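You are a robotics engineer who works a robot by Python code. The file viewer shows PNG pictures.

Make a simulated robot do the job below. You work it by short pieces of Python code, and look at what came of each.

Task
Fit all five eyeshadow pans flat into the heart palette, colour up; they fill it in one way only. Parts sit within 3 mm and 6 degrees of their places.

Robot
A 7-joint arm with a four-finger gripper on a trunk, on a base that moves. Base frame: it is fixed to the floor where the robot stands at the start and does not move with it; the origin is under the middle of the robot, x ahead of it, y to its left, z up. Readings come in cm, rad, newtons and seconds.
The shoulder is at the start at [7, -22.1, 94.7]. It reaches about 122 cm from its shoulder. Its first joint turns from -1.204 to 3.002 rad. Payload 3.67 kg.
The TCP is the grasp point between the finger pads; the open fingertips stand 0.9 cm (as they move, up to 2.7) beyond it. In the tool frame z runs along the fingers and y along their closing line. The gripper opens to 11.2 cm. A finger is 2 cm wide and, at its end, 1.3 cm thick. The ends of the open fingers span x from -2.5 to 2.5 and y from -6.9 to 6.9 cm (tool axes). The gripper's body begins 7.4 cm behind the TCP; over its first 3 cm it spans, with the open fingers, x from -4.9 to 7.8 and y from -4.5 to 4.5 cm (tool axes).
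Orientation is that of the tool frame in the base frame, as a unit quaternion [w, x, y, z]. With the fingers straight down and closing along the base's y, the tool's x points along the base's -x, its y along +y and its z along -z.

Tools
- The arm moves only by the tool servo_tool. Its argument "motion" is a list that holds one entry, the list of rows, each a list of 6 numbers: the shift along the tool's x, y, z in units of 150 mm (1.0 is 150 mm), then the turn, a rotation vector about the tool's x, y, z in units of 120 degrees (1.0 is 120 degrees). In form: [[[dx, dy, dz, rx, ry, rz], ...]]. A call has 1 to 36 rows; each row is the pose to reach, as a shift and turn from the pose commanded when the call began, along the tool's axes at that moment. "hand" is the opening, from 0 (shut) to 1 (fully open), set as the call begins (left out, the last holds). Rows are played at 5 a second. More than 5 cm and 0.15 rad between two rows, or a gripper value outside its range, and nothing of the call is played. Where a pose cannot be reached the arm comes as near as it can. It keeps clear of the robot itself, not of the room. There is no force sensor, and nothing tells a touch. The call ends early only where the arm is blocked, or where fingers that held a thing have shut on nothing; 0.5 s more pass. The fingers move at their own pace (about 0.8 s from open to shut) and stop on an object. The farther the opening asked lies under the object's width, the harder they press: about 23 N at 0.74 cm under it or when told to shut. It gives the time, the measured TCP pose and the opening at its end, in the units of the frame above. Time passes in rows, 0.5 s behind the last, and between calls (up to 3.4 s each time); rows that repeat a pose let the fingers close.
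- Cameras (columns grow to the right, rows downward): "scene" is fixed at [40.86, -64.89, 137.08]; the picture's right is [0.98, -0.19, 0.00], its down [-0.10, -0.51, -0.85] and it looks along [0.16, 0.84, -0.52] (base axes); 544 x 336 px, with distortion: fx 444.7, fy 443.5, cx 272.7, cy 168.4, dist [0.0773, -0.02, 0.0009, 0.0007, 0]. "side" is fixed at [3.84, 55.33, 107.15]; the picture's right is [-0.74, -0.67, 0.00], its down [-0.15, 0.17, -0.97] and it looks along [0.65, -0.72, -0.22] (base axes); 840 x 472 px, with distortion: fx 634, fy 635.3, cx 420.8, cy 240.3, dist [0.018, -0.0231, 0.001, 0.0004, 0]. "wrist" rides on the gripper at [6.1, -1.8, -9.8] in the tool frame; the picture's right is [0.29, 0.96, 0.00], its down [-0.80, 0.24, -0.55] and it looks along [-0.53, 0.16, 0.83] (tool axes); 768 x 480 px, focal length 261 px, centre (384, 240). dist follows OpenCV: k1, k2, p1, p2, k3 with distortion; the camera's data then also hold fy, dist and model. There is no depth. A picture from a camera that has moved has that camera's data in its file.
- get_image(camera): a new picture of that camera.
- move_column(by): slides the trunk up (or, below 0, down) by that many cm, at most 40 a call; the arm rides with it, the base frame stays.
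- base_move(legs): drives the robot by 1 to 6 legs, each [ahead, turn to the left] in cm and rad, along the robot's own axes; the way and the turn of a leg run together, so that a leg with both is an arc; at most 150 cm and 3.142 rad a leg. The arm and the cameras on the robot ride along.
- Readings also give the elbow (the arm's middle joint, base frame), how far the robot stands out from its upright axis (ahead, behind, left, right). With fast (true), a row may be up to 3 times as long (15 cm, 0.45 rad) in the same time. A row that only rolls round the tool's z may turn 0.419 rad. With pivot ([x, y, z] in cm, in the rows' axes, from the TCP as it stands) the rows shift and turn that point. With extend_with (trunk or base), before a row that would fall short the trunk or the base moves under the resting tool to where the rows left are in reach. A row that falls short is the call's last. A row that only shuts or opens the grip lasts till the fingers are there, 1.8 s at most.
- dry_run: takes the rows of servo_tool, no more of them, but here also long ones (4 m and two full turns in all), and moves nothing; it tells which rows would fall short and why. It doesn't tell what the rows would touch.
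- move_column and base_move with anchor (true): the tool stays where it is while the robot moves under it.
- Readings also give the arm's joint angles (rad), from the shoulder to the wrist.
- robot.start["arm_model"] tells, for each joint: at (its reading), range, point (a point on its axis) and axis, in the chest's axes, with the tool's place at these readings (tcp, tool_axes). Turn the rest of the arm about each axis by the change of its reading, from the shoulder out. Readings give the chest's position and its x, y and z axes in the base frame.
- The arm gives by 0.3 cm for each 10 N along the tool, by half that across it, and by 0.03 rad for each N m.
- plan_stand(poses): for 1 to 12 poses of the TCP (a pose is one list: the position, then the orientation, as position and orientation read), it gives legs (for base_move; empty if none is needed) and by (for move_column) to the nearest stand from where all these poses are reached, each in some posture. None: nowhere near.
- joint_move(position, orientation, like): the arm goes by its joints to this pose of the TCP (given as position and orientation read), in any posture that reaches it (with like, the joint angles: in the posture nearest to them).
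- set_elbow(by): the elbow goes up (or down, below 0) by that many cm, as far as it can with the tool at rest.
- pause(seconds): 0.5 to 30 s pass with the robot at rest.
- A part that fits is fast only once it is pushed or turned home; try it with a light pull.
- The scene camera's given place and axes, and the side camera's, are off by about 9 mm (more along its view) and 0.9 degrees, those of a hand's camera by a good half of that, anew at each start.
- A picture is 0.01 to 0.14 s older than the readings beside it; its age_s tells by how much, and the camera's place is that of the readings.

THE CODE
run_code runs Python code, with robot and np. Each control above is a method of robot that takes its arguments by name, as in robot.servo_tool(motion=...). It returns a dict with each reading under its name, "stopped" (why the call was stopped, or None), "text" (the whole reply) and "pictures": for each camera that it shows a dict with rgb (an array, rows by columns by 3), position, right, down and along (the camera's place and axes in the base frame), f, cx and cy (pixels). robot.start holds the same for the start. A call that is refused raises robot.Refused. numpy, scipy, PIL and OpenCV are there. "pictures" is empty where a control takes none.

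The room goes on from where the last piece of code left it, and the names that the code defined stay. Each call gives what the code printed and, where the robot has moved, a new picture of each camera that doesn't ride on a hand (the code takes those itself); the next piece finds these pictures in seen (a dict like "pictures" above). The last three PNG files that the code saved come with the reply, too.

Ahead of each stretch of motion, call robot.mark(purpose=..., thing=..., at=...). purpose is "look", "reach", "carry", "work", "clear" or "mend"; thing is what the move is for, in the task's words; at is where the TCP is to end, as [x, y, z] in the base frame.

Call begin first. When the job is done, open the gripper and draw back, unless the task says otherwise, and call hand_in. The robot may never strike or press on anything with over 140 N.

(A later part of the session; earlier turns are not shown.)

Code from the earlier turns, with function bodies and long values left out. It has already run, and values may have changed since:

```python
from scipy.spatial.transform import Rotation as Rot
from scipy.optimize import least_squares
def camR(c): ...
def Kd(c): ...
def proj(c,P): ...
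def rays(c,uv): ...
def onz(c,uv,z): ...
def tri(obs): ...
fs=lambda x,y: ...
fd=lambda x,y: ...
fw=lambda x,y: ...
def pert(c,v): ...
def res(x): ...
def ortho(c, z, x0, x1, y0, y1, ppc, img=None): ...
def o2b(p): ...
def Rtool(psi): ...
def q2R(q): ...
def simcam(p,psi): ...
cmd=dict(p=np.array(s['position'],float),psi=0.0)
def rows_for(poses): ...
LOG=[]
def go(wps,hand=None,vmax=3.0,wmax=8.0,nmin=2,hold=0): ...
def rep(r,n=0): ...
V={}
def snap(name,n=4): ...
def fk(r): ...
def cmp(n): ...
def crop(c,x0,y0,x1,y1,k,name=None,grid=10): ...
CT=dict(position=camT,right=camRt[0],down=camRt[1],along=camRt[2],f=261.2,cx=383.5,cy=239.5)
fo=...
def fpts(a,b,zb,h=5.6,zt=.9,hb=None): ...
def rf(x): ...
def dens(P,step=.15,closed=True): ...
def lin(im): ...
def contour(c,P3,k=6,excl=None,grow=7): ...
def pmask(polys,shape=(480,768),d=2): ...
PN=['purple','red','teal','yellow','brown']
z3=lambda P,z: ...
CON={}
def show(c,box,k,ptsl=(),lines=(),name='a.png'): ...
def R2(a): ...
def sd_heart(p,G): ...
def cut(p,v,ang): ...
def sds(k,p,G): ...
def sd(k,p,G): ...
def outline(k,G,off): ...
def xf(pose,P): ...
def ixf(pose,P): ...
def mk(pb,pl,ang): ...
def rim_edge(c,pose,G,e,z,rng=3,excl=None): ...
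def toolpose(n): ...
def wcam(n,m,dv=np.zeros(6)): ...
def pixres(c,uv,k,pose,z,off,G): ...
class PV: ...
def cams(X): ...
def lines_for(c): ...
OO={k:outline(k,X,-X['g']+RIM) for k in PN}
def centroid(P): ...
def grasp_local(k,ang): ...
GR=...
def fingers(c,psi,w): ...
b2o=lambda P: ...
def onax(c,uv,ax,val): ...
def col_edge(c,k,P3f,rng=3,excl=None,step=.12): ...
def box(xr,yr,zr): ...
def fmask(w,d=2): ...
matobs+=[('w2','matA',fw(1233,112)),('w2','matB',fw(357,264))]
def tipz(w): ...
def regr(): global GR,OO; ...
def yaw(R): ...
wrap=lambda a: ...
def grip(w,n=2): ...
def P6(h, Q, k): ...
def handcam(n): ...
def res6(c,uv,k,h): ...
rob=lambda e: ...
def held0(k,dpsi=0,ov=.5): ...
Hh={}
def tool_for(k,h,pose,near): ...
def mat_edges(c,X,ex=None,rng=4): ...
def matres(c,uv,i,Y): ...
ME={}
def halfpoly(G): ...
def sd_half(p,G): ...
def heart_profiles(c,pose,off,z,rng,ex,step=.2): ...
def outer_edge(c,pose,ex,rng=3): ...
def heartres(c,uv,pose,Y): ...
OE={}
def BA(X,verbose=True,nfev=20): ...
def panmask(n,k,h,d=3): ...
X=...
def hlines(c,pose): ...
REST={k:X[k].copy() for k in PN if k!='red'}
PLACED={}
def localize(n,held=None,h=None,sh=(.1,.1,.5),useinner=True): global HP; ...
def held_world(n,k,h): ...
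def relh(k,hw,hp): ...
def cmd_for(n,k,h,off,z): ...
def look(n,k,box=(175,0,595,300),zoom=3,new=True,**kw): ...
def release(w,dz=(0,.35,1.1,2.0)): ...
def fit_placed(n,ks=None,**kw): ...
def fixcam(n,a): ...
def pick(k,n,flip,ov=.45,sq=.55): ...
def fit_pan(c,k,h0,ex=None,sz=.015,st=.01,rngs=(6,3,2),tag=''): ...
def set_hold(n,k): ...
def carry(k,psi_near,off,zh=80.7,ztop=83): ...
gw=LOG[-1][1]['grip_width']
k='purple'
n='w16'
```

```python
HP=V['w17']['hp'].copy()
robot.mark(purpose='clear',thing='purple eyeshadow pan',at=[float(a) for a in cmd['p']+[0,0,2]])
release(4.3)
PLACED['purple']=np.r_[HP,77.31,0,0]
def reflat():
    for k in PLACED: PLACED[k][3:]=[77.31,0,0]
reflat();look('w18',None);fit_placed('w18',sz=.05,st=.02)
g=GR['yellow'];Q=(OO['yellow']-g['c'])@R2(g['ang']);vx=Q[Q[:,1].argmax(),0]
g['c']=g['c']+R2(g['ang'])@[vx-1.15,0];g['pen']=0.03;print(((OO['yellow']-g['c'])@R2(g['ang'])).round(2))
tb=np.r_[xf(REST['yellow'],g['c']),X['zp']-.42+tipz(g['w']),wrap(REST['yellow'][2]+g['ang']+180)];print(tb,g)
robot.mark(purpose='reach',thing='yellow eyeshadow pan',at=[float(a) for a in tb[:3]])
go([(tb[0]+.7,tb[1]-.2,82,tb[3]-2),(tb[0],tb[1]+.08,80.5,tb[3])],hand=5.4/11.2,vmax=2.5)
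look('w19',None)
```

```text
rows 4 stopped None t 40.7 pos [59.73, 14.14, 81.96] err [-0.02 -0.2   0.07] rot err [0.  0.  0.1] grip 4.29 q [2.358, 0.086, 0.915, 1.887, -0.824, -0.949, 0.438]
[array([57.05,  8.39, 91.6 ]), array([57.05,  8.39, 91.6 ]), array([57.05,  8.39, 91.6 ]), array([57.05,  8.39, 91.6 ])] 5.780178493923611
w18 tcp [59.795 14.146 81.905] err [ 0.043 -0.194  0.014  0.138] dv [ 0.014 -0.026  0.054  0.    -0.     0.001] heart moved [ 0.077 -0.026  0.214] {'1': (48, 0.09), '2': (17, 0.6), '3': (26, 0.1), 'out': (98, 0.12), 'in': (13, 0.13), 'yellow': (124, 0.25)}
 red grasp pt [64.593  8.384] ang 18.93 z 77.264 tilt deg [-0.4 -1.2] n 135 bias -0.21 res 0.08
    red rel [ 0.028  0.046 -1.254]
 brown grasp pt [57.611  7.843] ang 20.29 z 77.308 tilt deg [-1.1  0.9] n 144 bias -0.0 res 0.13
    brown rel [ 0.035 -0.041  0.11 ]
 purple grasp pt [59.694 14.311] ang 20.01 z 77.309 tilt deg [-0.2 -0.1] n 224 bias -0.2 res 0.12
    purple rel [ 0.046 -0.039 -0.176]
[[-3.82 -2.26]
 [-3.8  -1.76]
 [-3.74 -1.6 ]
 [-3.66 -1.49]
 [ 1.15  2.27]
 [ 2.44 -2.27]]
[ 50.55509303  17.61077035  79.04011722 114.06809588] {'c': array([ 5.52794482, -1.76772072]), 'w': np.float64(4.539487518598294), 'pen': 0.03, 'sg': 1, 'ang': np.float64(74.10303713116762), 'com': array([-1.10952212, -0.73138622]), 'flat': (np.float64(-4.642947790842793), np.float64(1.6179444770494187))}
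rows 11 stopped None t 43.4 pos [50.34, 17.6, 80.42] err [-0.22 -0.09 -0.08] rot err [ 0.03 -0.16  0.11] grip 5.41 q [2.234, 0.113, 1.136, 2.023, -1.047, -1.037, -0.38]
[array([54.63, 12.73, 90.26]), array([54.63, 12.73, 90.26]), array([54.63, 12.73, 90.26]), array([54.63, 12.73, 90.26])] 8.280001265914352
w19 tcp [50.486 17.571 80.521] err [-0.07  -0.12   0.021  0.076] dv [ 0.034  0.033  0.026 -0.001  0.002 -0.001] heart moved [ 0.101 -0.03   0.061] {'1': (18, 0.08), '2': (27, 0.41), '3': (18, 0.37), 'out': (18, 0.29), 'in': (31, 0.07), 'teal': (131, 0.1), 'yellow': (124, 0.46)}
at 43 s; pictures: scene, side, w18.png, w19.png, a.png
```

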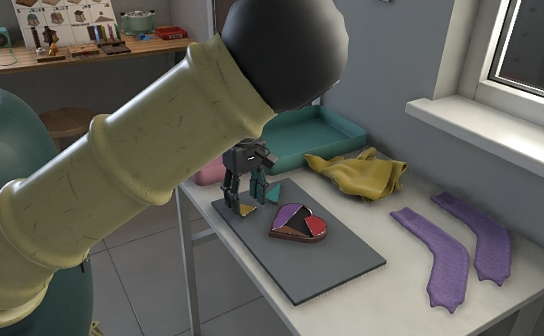

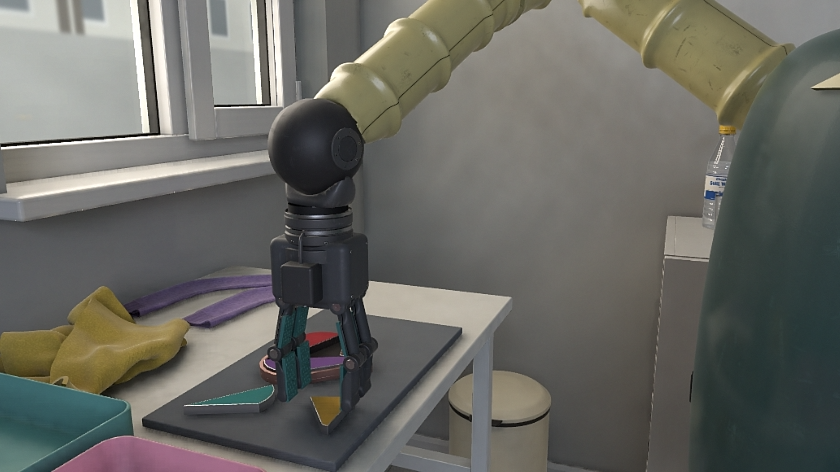

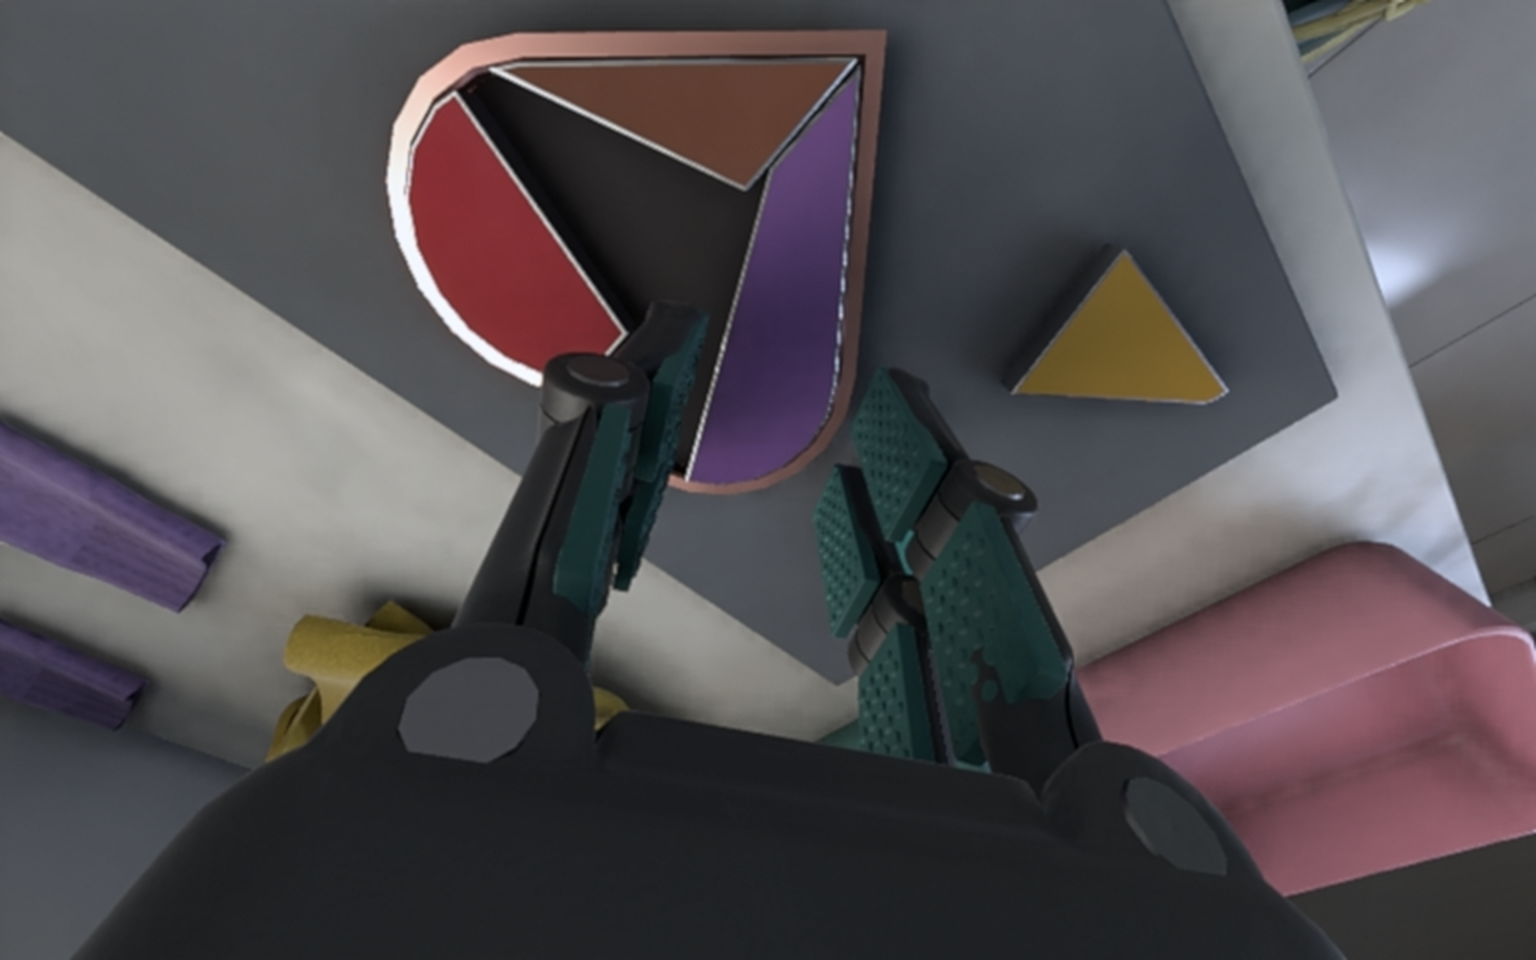

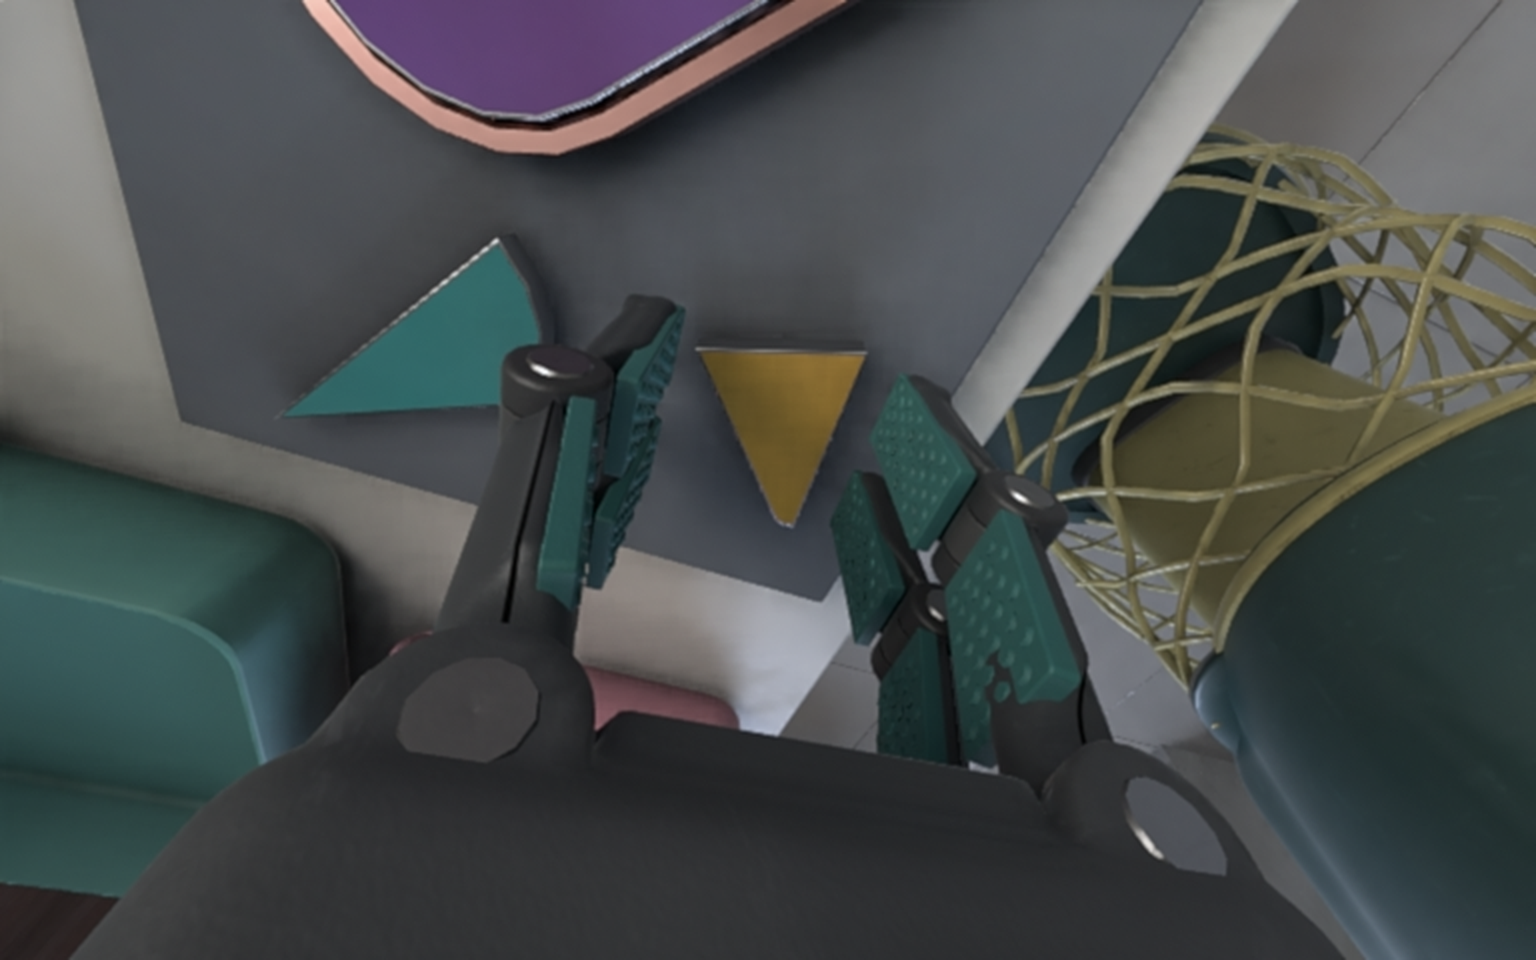

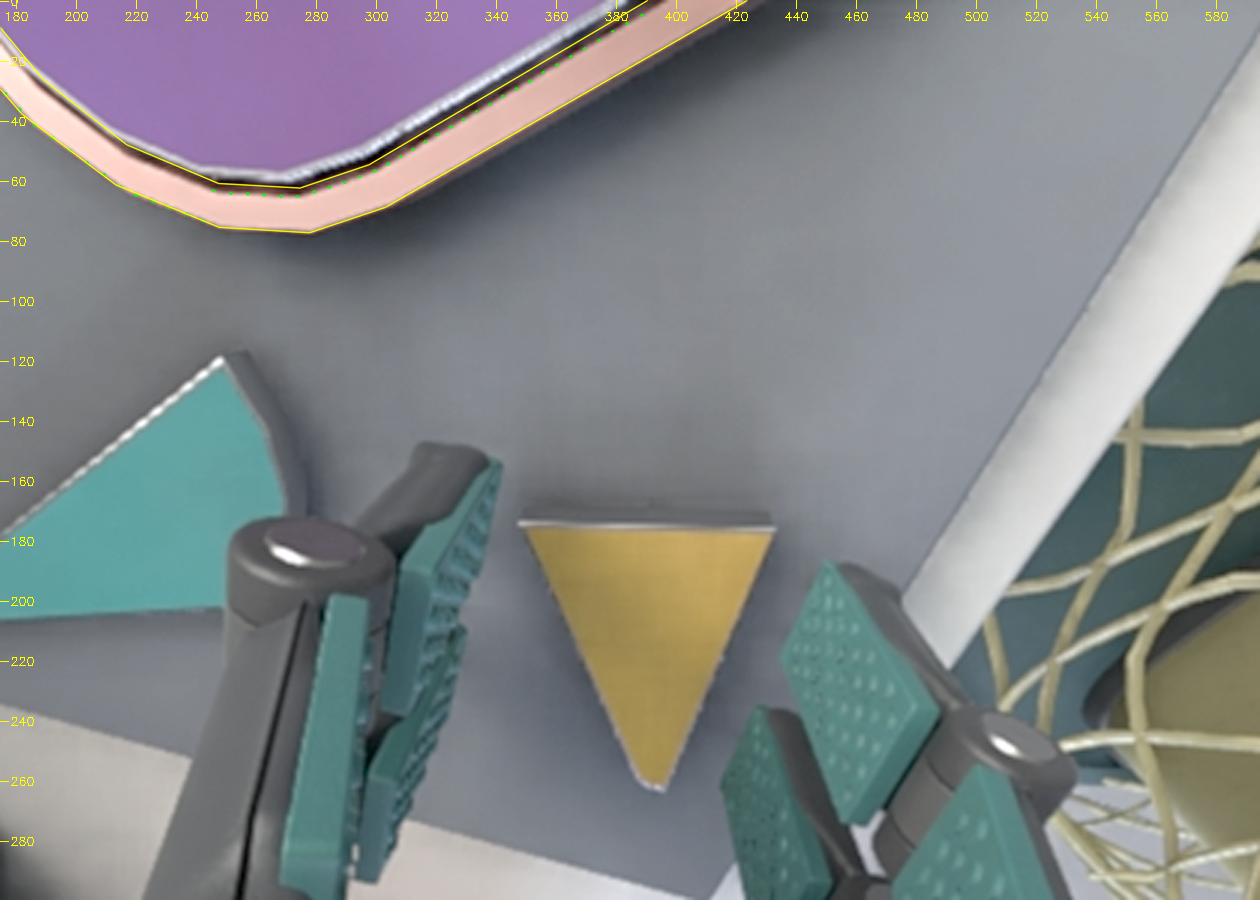

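```python
import time
Xold=dict(X)
newv={'w8':dict(purple='purple',brown='brown'),'w10':dict(purple='purple',teal='teal',red='red@'),'w12':dict(purple='purple',teal='teal',red='red@',brown='brown@1'),
'w13':dict(purple='purple',red='red@'),'w15':dict(yellow='yellow',red='red@',brown='brown@1'),'w18':dict(yellow='yellow',red='red@',brown='brown@2',purple='purple@'),'w19':dict(yellow='yellow',teal='teal',purple='purple@')}
Y0=dict(X);Y0.update({'red@':PLACED['red'][:3],'brown@1':np.r_[xf(HP,[.02,.02]),HP[2]+.2],'brown@2':PLACED['brown'][:3],'purple@':PLACED['purple'][:3],'heart@':HP.copy(),'zq':77.31})
CON2={(vn,k):uv for (vn,k),uv in CON.items() if vn not in('s','d')};OE2=dict(OE);ME2=dict(ME)
for vn,d in newv.items():
    c=V[vn]['cam'];p,R=toolpose(vn);Y0[vn]=np.r_[c['tp']-p,Rot.from_matrix(c['tR']@R.T).as_rotvec()];ex=V[vn]['exh']
    for k,key in d.items(): CON2[vn,key]=col_edge(c,k,lambda Q:z3(xf(Y0[key],Q),Y0['zq'] if '@' in key else X['zp']),rng=3,excl=ex,step=.15)
    OE2[vn],CON2[vn,'heart@']=V[vn]['pts'];ME2[vn]=mat_edges(c,X,ex)
for (vn,k),uv in CON.items():
    if vn in('s','d'):CON2[vn,k]=uv[::3]
def BA2(X,nfev=8):
    pv=PV(X)
    def r(xx,parts=False):
        Y=pv(xx);cs=cams(Y);o=[];pp={}
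        for (vn,key),uv in CON2.items():
            if len(uv)==0: continue
            k=key.split('@')[0]
            if k=='heart' and vn not in('s','d','w0','w1'): e=heartres(cs[vn],uv,Y[key],Y)
            else:
                z,off=(Y['zr']+Y['h'+vn][0],Y['e']+Y['h'+vn][1]) if k=='heart' else (Y['zq'] if '@' in key else Y['zp'],-Y['g'])
                e=pixres(cs[vn],uv,k,Y[key],z,off,Y)
            pp[vn,key]=e;o.append(rob(e))
        for vn,uv in OE2.items():
            if len(uv):e=pixres(cs[vn],uv,'heart',Y['heart@' if vn in newv else 'heart'],Y['zt'],Y['eo'],Y);pp[vn,'out']=e;o.append(rob(e))
        for vn,d in ME2.items():
            for i,uv in d.items(): e=matres(cs[vn],uv,i,Y);pp[vn,str(i)]=e;o.append(rob(e))
        if parts:return pp
        for vn,k,uv in matobs:o.append((proj(cs[vn],np.r_[Y[k],Y['zm']])[0]-uv)/1.5)
        o.append((proj(pert(CT,Y['m']),fpts(*Y['fg'][:3],hb=Y['fg'][3]))-fo).ravel()/.7)
        o+=[Y['m'][:3]/.35,Y['m'][3:]/.006]
        for a in 'sd':o+=[Y[a][:3]/.6,Y[a][3:]/.01]
        for a in ('s','d','w0','w1'):o+=[Y['h'+a]/.08]
        for n in V:
            if n in Y:o+=[Y[n][:3]/.07,Y[n][3:]/.0015]
        o+=[[(Y['g']-.15)/.1,Y['e']/.2,(Y['ch']-.13)/.05,(Y['zt']-Y['zr']-Y['ch'])/.03]]
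        return np.concatenate(o)
    so=least_squares(r,pv.x0,x_scale='jac',max_nfev=nfev)
    Y=pv(so.x);sg=pv(np.sqrt(np.abs(np.diag(np.linalg.pinv(so.jac.T@so.jac)))))
    for k in Y:print(k,np.round(Y[k],4 if np.size(Y[k])==6 else 3),'+-',np.round(sg[k],3))
    print({a+':'+b:(round(float(np.median(e)),2),round(float(np.median(np.abs(e))),2)) for (a,b),e in r(so.x,True).items()})
    return Y
t0=time.time();Y1=BA2(Y0);print(time.time()-t0)
```

```text
al 45.012 +- 0.04
Ls 7.428 +- 0.017
r 3.734 +- 0.011
vP 2.894 +- 0.016
aP 27.763 +- 0.074
vQ 8.417 +- 0.025
aQ 106.305 +- 0.178
vM 3.647 +- 0.015
aM 68.232 +- 0.138
purple [59.582 -7.597 91.926] +- [0.026 0.028 0.086]
teal [  63.092   29.308 -135.303] +- [0.042 0.053 0.126]
red [  74.329   -3.121 -169.628] +- [0.037 0.045 0.236]
brown [ 72.268  -2.947 159.618] +- [0.031 0.028 0.169]
yellow [  55.959   19.813 -139.959] +- [0.034 0.041 0.177]
heart [54.43   7.863 20.057] +- [0.029 0.027 0.102]
g 0.134 +- 0.004
e -0.038 +- 0.01
zp 76.854 +- 0.038
zr 76.924 +- 0.038
zm 75.754 +- 0.04
m [ 0.1265  0.0009  0.0001  0.0019  0.0044 -0.0041] +- [0.015 0.013 0.022 0.001 0.001 0.001]
s [-0.4775  0.2404 -0.0803  0.0031 -0.0085 -0.0061] +- [0.335 0.233 0.413 0.003 0.004 0.003]
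d [ 0.3935 -0.203  -0.025  -0.0018 -0.0013 -0.0064] +- [0.2   0.152 0.201 0.001 0.002 0.002]
w0 [-0.0441  0.033  -0.08    0.0007  0.0001  0.001 ] +- [0.047 0.049 0.048 0.001 0.001 0.001]
w1 [-0.0633 -0.029   0.0262  0.0001  0.0005 -0.0005] +- [0.026 0.027 0.025 0.001 0.001 0.001]
fg [ 2.478  0.513 -3.502  5.782] +- [0.013 0.014 0.026 0.02 ]
matA [ 55.226 -10.932] +- [0.031 0.032]
matB [75.803 -3.434] +- [0.036 0.036]
matC [63.563 30.299] +- [0.039 0.057]
matD [42.966 22.825] +- [0.048 0.05 ]
w2 [ 0.0737 -0.0441  0.027  -0.0001 -0.0006 -0.0007] +- [0.023 0.026 0.022 0.001 0.001 0.001]
hs [-0.004 -0.045] +- [0.047 0.033]
hd [ 0.061 -0.022] +- [0.024 0.026]
hw0 [-0.006 -0.049] +- [0.019 0.01 ]
hw1 [-0.057 -0.016] +- [0.019 0.01 ]
w3 [ 0.0397 -0.1398  0.0588 -0.0005 -0.0002 -0.0006] +- [0.024 0.026 0.022 0.001 0.001 0.001]
w4 [-0.0592  0.0374  0.0319 -0.0002  0.0003  0.0013] +- [0.025 0.036 0.022 0.001 0.001 0.001]
ch 0.109 +- 0.005
zt 77.037 +- 0.038
eo 0.479 +- 0.01
red@ [54.508  7.954 19.857] +- [0.032 0.038 0.2  ]
brown@1 [54.471  7.878 20.555] +- [0.028 0.026 0.123]
brown@2 [54.543  7.831 20.33 ] +- [0.029 0.027 0.152]
purple@ [54.552  7.862 19.868] +- [0.028 0.029 0.112]
heart@ [54.517  7.872 20.184] +- [0.028 0.026 0.084]
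zq 77.341 +- 0.038
w8 [-0.1268  0.0942  0.0247  0.0001  0.0004  0.001 ] +- [0.027 0.03  0.024 0.001 0.001 0.001]
w10 [ 0.0317 -0.0002 -0.0602 -0.0003 -0.0001  0.0005] +- [0.025 0.025 0.022 0.001 0.001 0.001]
w12 [-0.0244  0.0135 -0.014   0.0003 -0.      0.0002] +- [0.025 0.025 0.021 0.001 0.001 0.001]
w13 [ 0.147  -0.048  -0.095   0.0017 -0.0006  0.001 ] +- [0.024 0.026 0.024 0.001 0.001 0.001]
w15 [-0.0041  0.0734 -0.0153  0.0001  0.0003 -0.0016] +- [0.028 0.026 0.022 0.001 0.001 0.001]
w18 [ 0.0324 -0.0372  0.0799 -0.0001  0.001   0.0005] +- [0.027 0.026 0.022 0.001 0.001 0.001]
w19 [-0.0011  0.0461  0.0176  0.0002 -0.     -0.0012] +- [0.031 0.032 0.024 0.001 0.001 0.001]
{'w0:purple': (0.12, 0.16), 'w0:red': (-0.02, 0.17), 'w0:teal': (0.23, 0.23), 'w0:yellow': (-0.0, 0.04), 'w0:brown': (0.11, 0.29), 'w1:purple': (0.11, 0.12), 'w1:red': (-0.11, 0.12), 'w1:teal': (0.18, 0.18), 'w1:yellow': (-0.51, 0.51), 'w1:brown': (-0.12, 0.14), 'w0:heart': (-0.02, 0.08), 'w1:heart': (0.02, 0.16), 'w2:purple': (0.06, 0.07), 'w2:red': (-0.04, 0.1), 'w2:brown': (-0.12, 0.18), 'w2:heart': (-0.08, 0.08), 'w3:purple': (0.07, 0.07), 'w3:brown': (-0.05, 0.1), 'w3:heart': (-0.1, 0.11), 'w4:purple': (0.04, 0.07), 'w4:brown': (0.06, 0.06), 'w4:heart': (0.04, 0.08), 'w8:purple': (0.13, 0.13), 'w8:brown': (-0.08, 0.16), 'w8:heart@': (-0.02, 0.1), 'w10:purple': (0.05, 0.07), 'w10:teal': (0.19, 0.19), 'w10:red@': (0.08, 0.13), 'w10:heart@': (0.03, 0.17), 'w12:purple': (0.07, 0.07), 'w12:teal': (0.19, 0.19), 'w12:red@': (0.03, 0.1), 'w12:brown@1': (-0.06, 0.12), 'w12:heart@': (-0.04, 0.11), 'w13:purple': (0.0, 0.13), 'w13:red@': (0.03, 0.1), 'w13:heart@': (-0.13, 0.13), 'w15:yellow': (-0.15, 0.15), 'w15:red@': (-0.74, 0.74), 'w15:brown@1': (-0.01, 0.09), 'w15:heart@': (-0.05, 0.11), 'w18:yellow': (-0.12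, 0.12), 'w18:red@': (-0.55, 0.55), 'w18:brown@2': (-0.09, 0.14), 'w18:purple@': (-0.08, 0.15), 'w18:heart@': (0.07, 0.12), 'w19:yellow': (-0.01, 0.06), 'w19:teal': (0.08, 0.1), 'w19:purple@': (-0.22, 0.22), 'w19:heart@': (0.03, 0.1), 's:purple': (0.09, 0.11), 's:red': (-0.05, 0.12), 's:teal': (0.07, 0.18), 's:yellow': (-0.03, 0.05), 's:brown': (-0.1, 0.18), 'd:purple': (0.02, 0.11), 'd:red': (-0.01, 0.1), 'd:teal': (-0.12, 0.12), 'd:yellow': (0.05, 0.07), 'd:brown': (0.11, 0.11), 's:heart': (-0.07, 0.11), 'd:heart': (-0.06, 0.19), 'w1:out': (0.12, 0.22), 'w2:out': (-0.06, 0.15), 'w3:out': (0.02, 0.09), 'w4:out': (0.02, 0.15), 'w8:out': (-0.42, 0.42), 'w10:out': (-0.02, 0.25), 'w12:out': (-0.01, 0.21), 'w13:out': (-0.15, 0.21), 'w15:out': (0.05, 0.13), 'w18:out': (0.01, 0.12), 'w19:out': (0.29, 0.29), 'w0:1': (-0.05, 0.1), 'w0:2': (-0.05, 0.09), 'w0:3': (0.34, 0.34), 'w1:1': (0.01, 0.06), 'w1:2': (0.06, 0.09), 'w1:3': (-0.02, 0.09), 'w2:1': (-0.02, 0.03), 'w2:3': (-0.1, 0.11), 'w3:1': (-0.04, 0.07), 'w3:3': (-0.14, 0.15), 'w4:0': (0.14, 0.14), 'w4:1': (-0.09, 0.09), 'w4:3': (-0.09, 0.12), 'w8:0': (-0.05, 0.11), 'w8:1': (0.23, 0.23), 'w8:3': (0.15, 0.15), 'w10:0': (-0.02, 0.08), 'w10:1': (-0.01, 0.06), 'w10:2': (0.0, 0.09), 'w10:3': (-0.02, 0.11), 'w12:0': (0.08, 0.13), 'w12:1': (0.08, 0.1), 'w12:2': (-0.0, 0.07), 'w12:3': (-0.02, 0.14), 'w13:0': (0.05, 0.05), 'w13:1': (-0.01, 0.08), 'w13:2': (0.31, 0.31), 'w13:3': (0.07, 0.1), 'w15:1': (0.07, 0.08), 'w15:2': (0.12, 0.13), 'w15:3': (0.02, 0.05), 'w18:1': (0.0, 0.06), 'w18:2': (0.17, 0.17), 'w18:3': (0.0, 0.06), 'w19:1': (-0.11, 0.11), 'w19:2': (-0.21, 0.21), 'w19:3': (-0.16, 0.18)}
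39.03349423408508
at 43 s; pictures: none, as the robot has not moved
```

```python
X=Y1;HO={};cs=cams(X);OL={k:outline(k,X,-X['g']) for k in PN};OL['heart']=outline('heart',X,X['e']);regr()
HP=X['heart@'].copy();REST={k:X[k].copy() for k in('yellow','teal')}
PLACED={k:np.r_[X[key],X['zq'],0,0] for k,key in dict(red='red@',brown='brown@2',purple='purple@').items()}
def reflat():
    for k in PLACED: PLACED[k][3:]=[X['zq'],0,0]
g=GR['yellow'];Q=(OO['yellow']-g['c'])@R2(g['ang']);vx=Q[Q[:,1].argmax(),0]
g['c']=g['c']+R2(g['ang'])@[vx-1.15,0];g['pen']=0.04
pick('yellow','w19',180,ov=.43,sq=.55)
look('w20','yellow',box=(280,100,480,300),zoom=5)
gw=LOG[-1][1]['grip_width'];print(g['w'])
if abs(gw-(g['w']-g['pen']))<.2:
    set_hold('w20','yellow')
    carry('yellow',-86,(.03,.17),zh=81.0,ztop=83)
    look('w21','yellow',box=(170,0,520,330),zoom=4);reflat();fit_placed('w21',sz=.02,st=.003)
    crop(V['w21']['side'],230,280,390,400,8,'b.png')
```

```text
yellow grasp pt [50.605 17.605] ang -140.0 z 76.855 tilt deg [ 0. -0.] n 146 bias -0.0 res 0.06
target [ 50.58697816  17.59737452  79.0767482  113.69469159]
rows 4 stopped None t 44.4 pos [50.73, 17.44, 79.03] err [ 0.1  -0.23 -0.03] rot err [-0.1   0.06  0.02] grip 5.41 q [2.224, 0.105, 1.114, 2.025, -1.063, -1.014, -0.367]
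rows 2 stopped None t 45.4 pos [50.45, 17.48, 79.06] err [-0.18 -0.19  0.  ] rot err [0.06 0.1  0.02] grip 4.43 q [2.224, 0.105, 1.115, 2.025, -1.061, -1.012, -0.367]
[array([54.58, 12.7 , 88.71]), array([54.58, 12.7 , 88.71]), array([54.58, 12.7 , 88.71]), array([54.58, 12.7 , 88.71])] 1.9644097222222223
held yellow grasp pt [ 0.09  -0.025] ang -254.11 z -2.222 tilt deg [-0.3 -0. ] n 107 bias 0.02 res 0.08
w20 tcp [50.618 17.57  79.021] err [-0.011 -0.1   -0.034 -0.14 ] dv [ 0.19  -0.005  0.055  0.    -0.001  0.001] heart moved [0.075 0.025 0.056] {'1': (17, 0.11), '2': (27, 0.21), '3': (18, 0.11), 'out': (17, 0.32), 'in': (37, 0.09), 'teal': (148, 0.16)}
HELD rel. to its place [  -7.189   12.963 -160.71 ] top z 76.799 tilt [ 0.1 -0.2]
4.481435178461384
 yellow grasp pt [ 0.065 -0.033] ang -254.12 z -2.168 tilt deg [-0.1 -0. ] n 107 bias -0.09 res 0.08
[ 60.31480342   8.35235229 -85.69595536]
rows 28 stopped None t 51.5 pos [60.41, 8.02, 80.97] err [ 0.1  -0.33 -0.03] rot err [ 0.32  0.01 -0.17] grip 4.43 q [2.676, -0.215, 0.48, 1.96, -0.058, -0.674, 2.063]
[array([58.05, 14.1 , 90.67]), array([58.05, 14.1 , 90.67]), array([58.05, 14.1 , 90.67]), array([58.05, 14.1 , 90.67])] 1.5796721281828703
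held yellow grasp pt [ 0.062 -0.02 ] ang -254.32 z -2.169 tilt deg [-0.1 -0.1] n 106 bias -0.1 res 0.13
w21 tcp [60.308  8.153 80.937] err [-0.007 -0.199 -0.063 -0.156] dv [-0.027 -0.029  0.05  -0.001 -0.    -0.001] heart moved [0.079 0.014 0.197] {'0': (9, 0.11), '1': (26, 0.1), '3': (33, 0.08), 'out': (89, 0.19), 'in': (76, 0.11)}
HELD rel. to its place [-0.028 -0.025 -0.429] top z 78.767 tilt [-0.1  0.3]
 red grasp pt [64.529  8.267] ang 19.21 z 77.341 tilt deg [0. 0.] n 30 bias 0.0 res 0.09
    red rel [-0.039 -0.028 -1.04 ]
brown not seen
    brown rel [ 0.018 -0.051  0.076]
 purple grasp pt [59.657 14.263] ang 19.89 z 77.333 tilt deg [-0.1 -0. ] n 204 bias -0.16 res 0.12
    purple rel [ 0.03  -0.052 -0.364]
at 51 s; pictures: scene, side, w21.png, a.png, b.png
```

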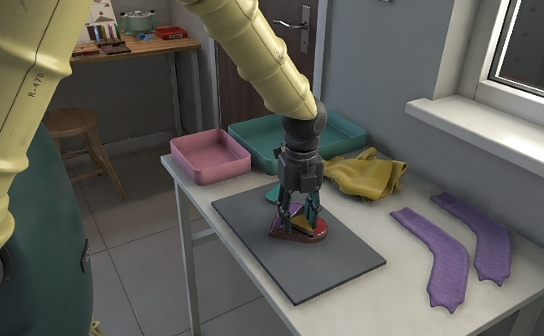

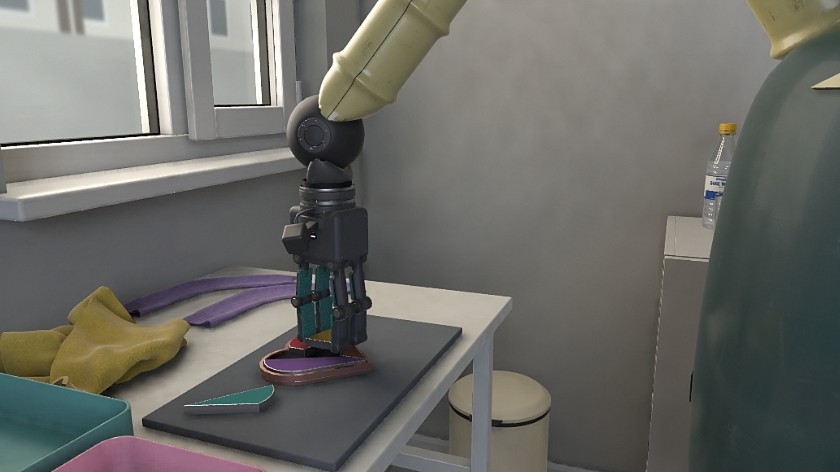

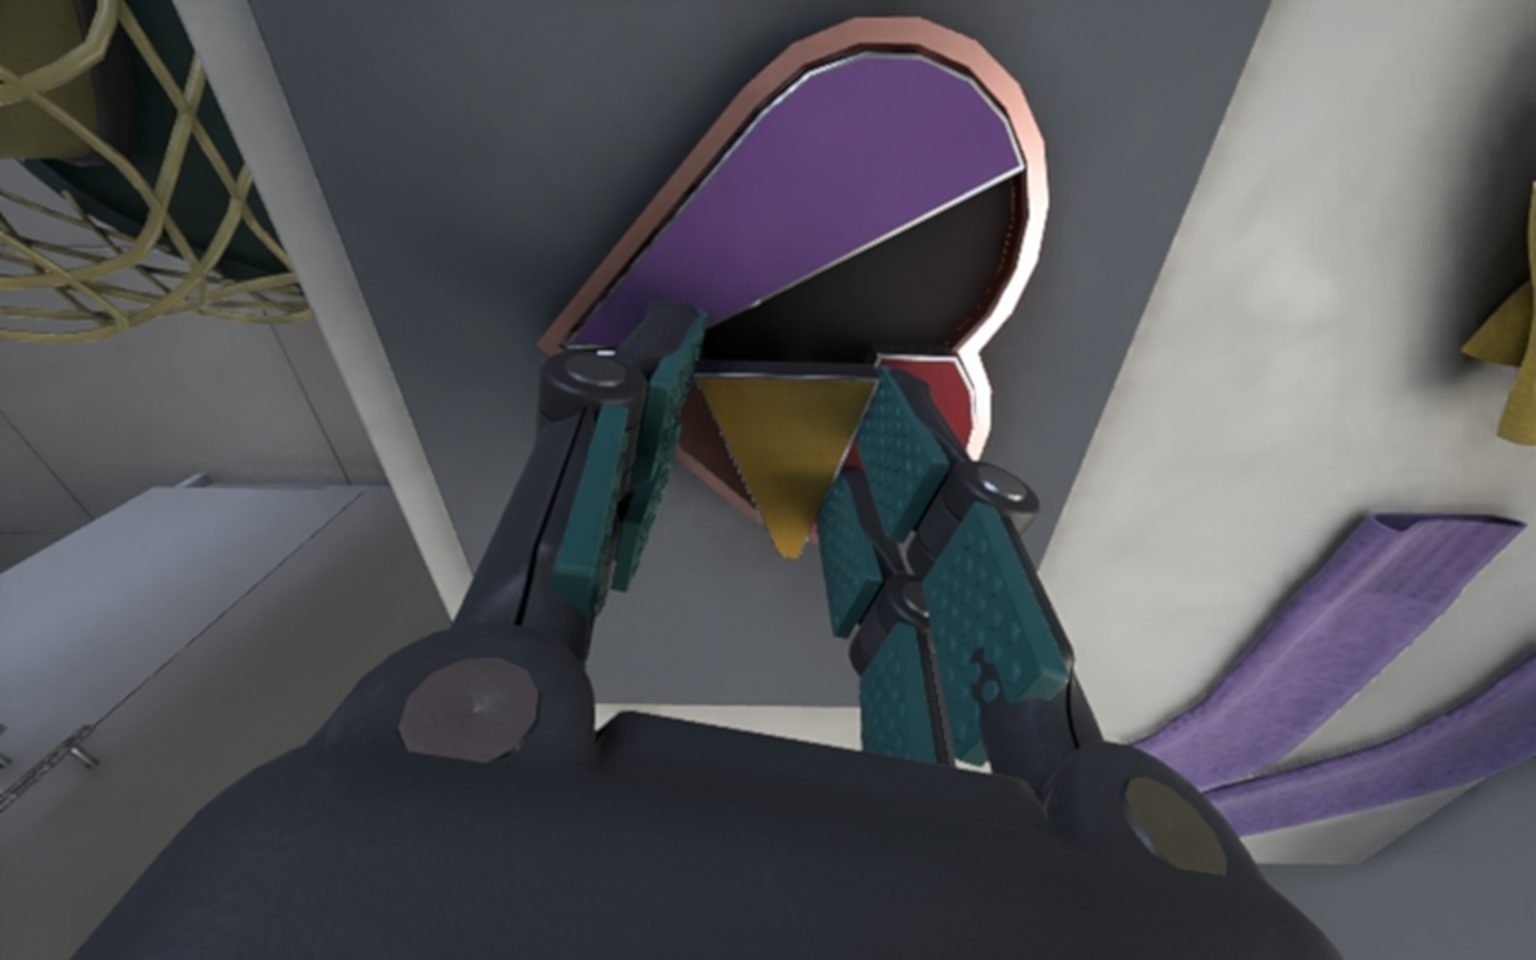

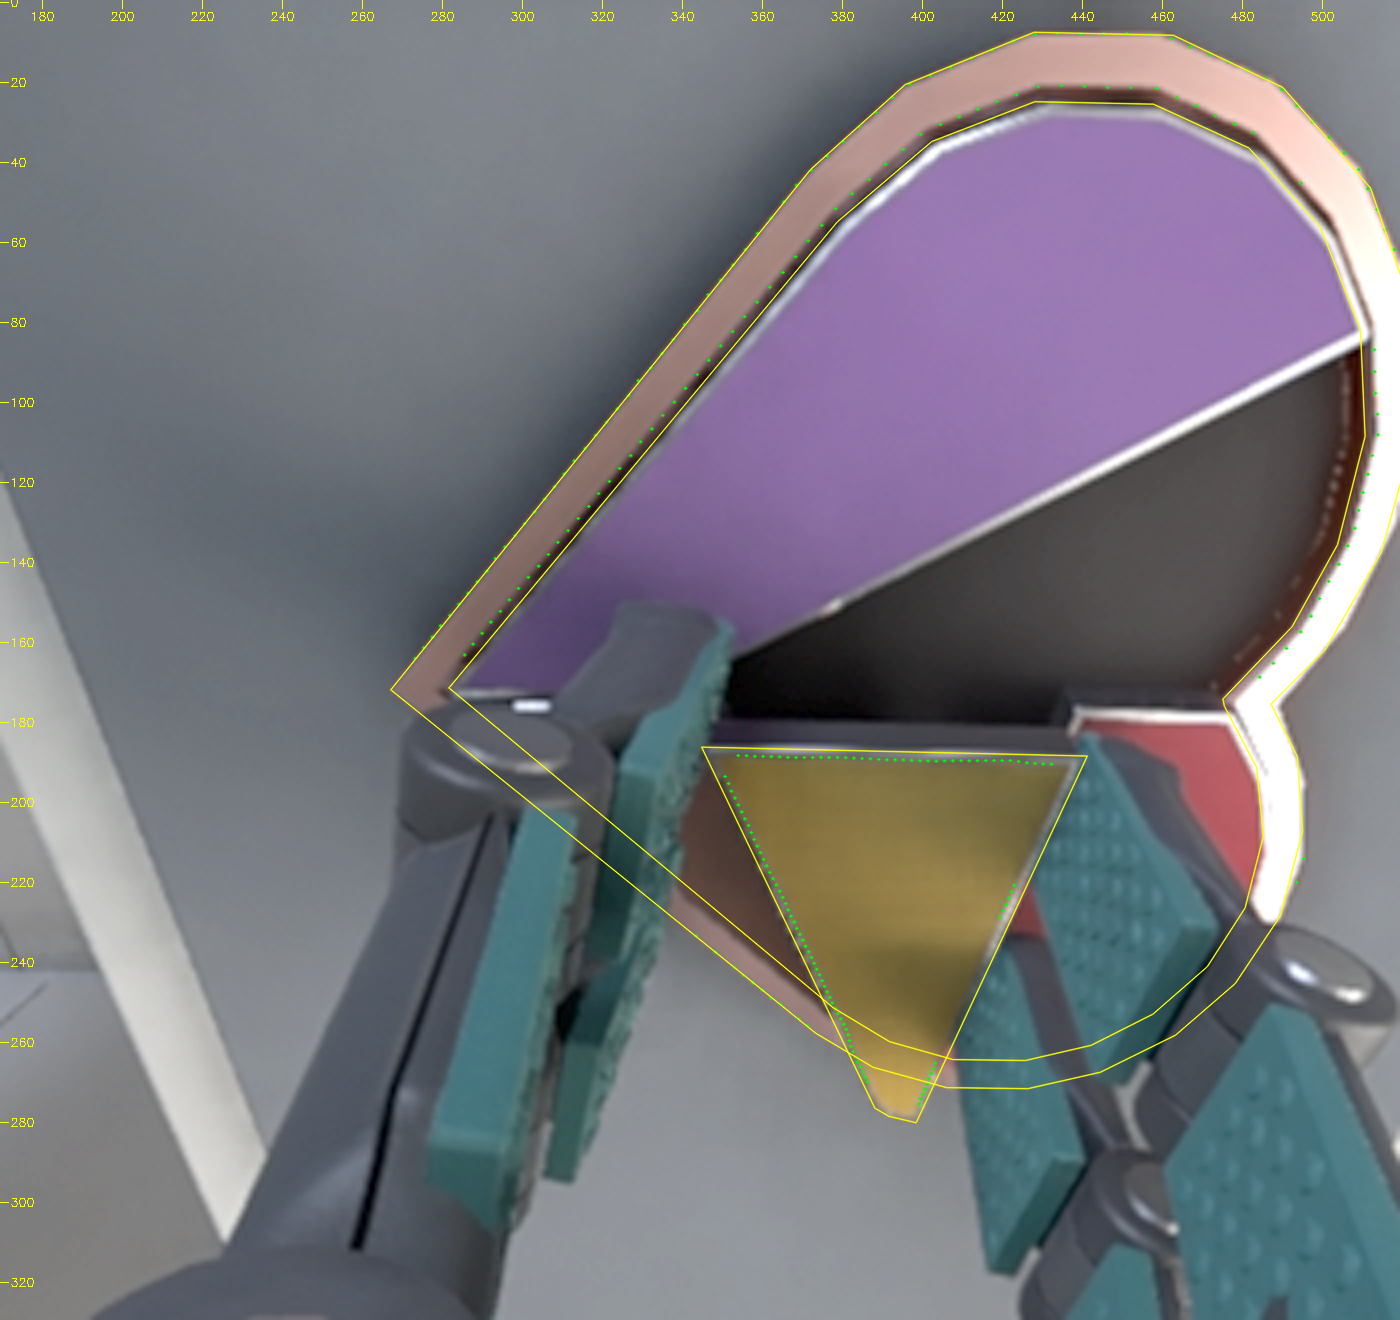

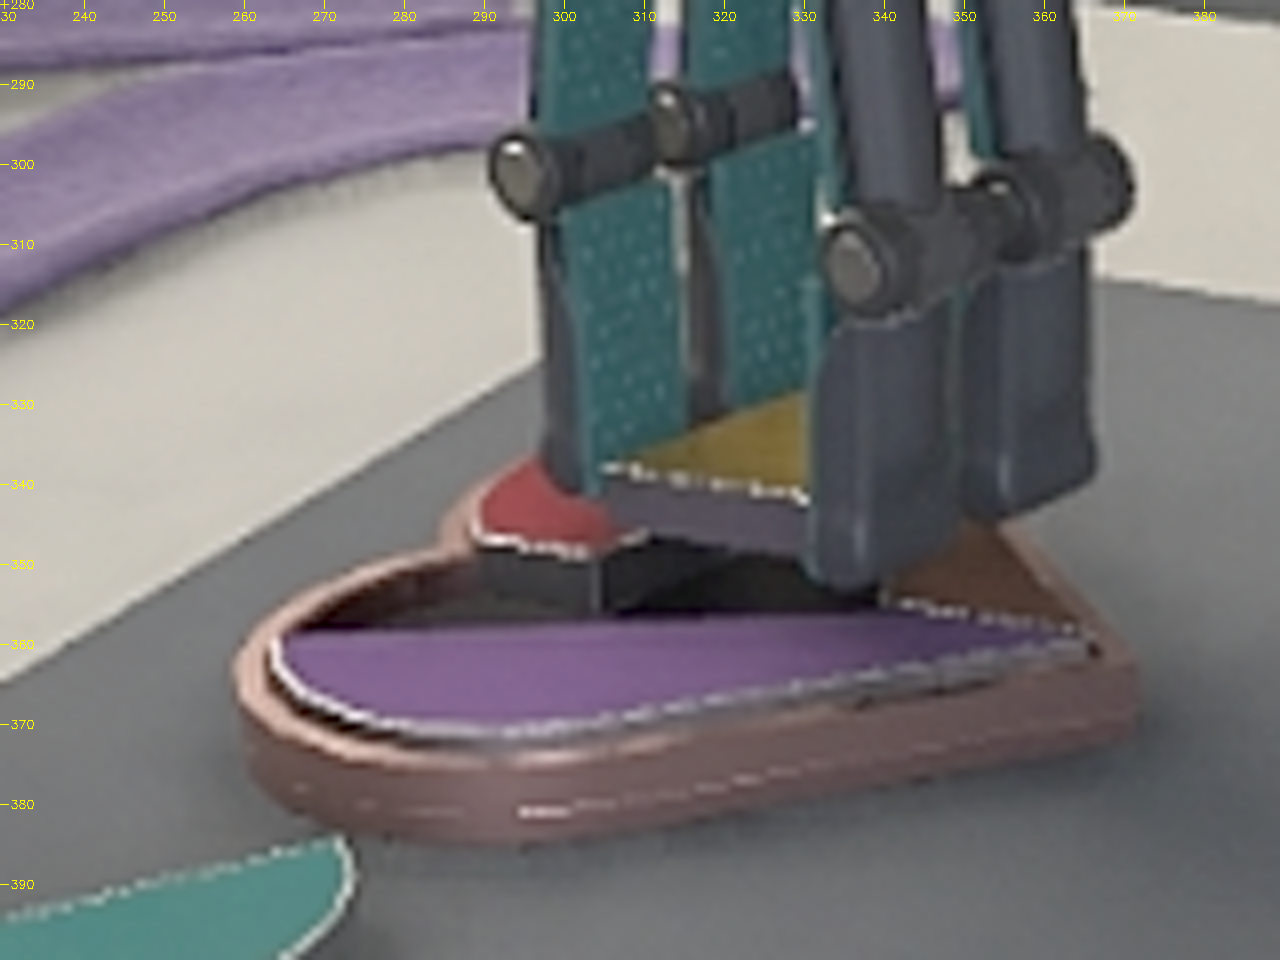

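```python
from scipy.optimize import minimize
REL={k:relh(k,X[key],X['heart@']) for k,key in dict(red='red@',brown='brown@2',purple='purple@').items()};print(REL)
for kk,key in dict(red='red@',brown='brown@2').items():PLACED[kk][:3]=X[key]
def posed(k,off): c0=centroid(OO[k]);return (OO[k]-c0)@R2(off[2]).T+c0+off[:2]
def sep(A,B):
    best=-9
    for P,Q in((A,B),(B,A)):
        E=np.roll(P,-1,0)-P;N=np.c_[E[:,1],-E[:,0]];N/=np.linalg.norm(N,axis=1)[:,None];N*=np.sign(((P-P.mean(0))*N).sum(1))[:,None]
        best=max(best,((Q@N.T).min(0)-(P@N.T).max(0)).max())
    return best
def gaps(k,off):
    A=posed(k,np.array(off));d={j:sep(A,posed(j,REL[j])) for j in REL if j!=k};d['wall']=X['e']-sd_heart(dens(A,.1),X).max();return d
so_=minimize(lambda o:-min(gaps('yellow',o).values()),[.02,.2,0],method='Nelder-Mead',options=dict(initial_simplex=[[.02,.2,0],[.07,.2,0],[.02,.3,0],[.02,.2,.5]]))
oy=so_.x;print(oy,gaps('yellow',oy),gaps('yellow',[0,0,0]))
k='yellow';n='w21'
go([cmd_for(n,k,Hh[k],np.r_[oy[0],oy[1]-.04,np.clip(oy[2],-.5,.5)],80.68)],vmax=.25)
look('w22',k,box=(250,0,550,300),zoom=4);o=relh(k,held_world('w22',k,Hh[k]),V['w22']['hp']);print(gaps(k,o))
```

```text
{'red': array([ 0.00118813,  0.02704979, -0.32723076]), 'brown': array([ 0.01481536, -0.03957766,  0.14565213]), 'purple': array([ 0.04748127, -0.05387356, -0.31665719])}
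[ 0.00291671  0.27525318 -0.27583466] {'red': np.float64(0.1540343585713595), 'brown': np.float64(0.1540351057746303), 'purple': np.float64(0.15406367589975667), 'wall': np.float64(0.2108404294057853)} {'red': np.float64(0.061854983634356486), 'brown': np.float64(0.06408403787702666), 'purple': np.float64(0.4025434358048223), 'wall': np.float64(-0.0029303685925199524)}
rows 4 stopped None t 52.7 pos [60.31, 8.54, 80.73] err [ 0.06 -0.06 -0.01] rot err [ 0.32  0.17 -0.32] grip 4.43 q [2.674, -0.218, 0.482, 1.96, -0.056, -0.67, 2.065]
[array([57.91, 14.34, 90.63]), array([57.91, 14.34, 90.63]), array([57.91, 14.34, 90.63]), array([57.91, 14.34, 90.63])] 2.897798213252315
held yellow grasp pt [ 0.061 -0.024] ang -254.33 z -2.171 tilt deg [-0.1 -0.1] n 104 bias -0.14 res 0.1
w22 tcp [60.212  8.441 80.802] err [-0.042 -0.164  0.059 -0.316] dv [ 0.029  0.028 -0.048  0.    -0.     0.001] heart moved [0.083 0.024 0.24 ] {'0': (4, 0.1), '1': (27, 0.09), '3': (32, 0.09), 'out': (39, 0.36), 'in': (79, 0.1)}
HELD rel. to its place [-0.033  0.269 -0.487] top z 78.631 tilt [-0.2  0.4]
{'red': np.float64(0.1774041048240491), 'brown': np.float64(0.10686412826179525), 'purple': np.float64(0.1385562352315477), 'wall': np.float64(0.17695445997507153)}
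at 53 s; pictures: scene, side, w22.png, a.png
```

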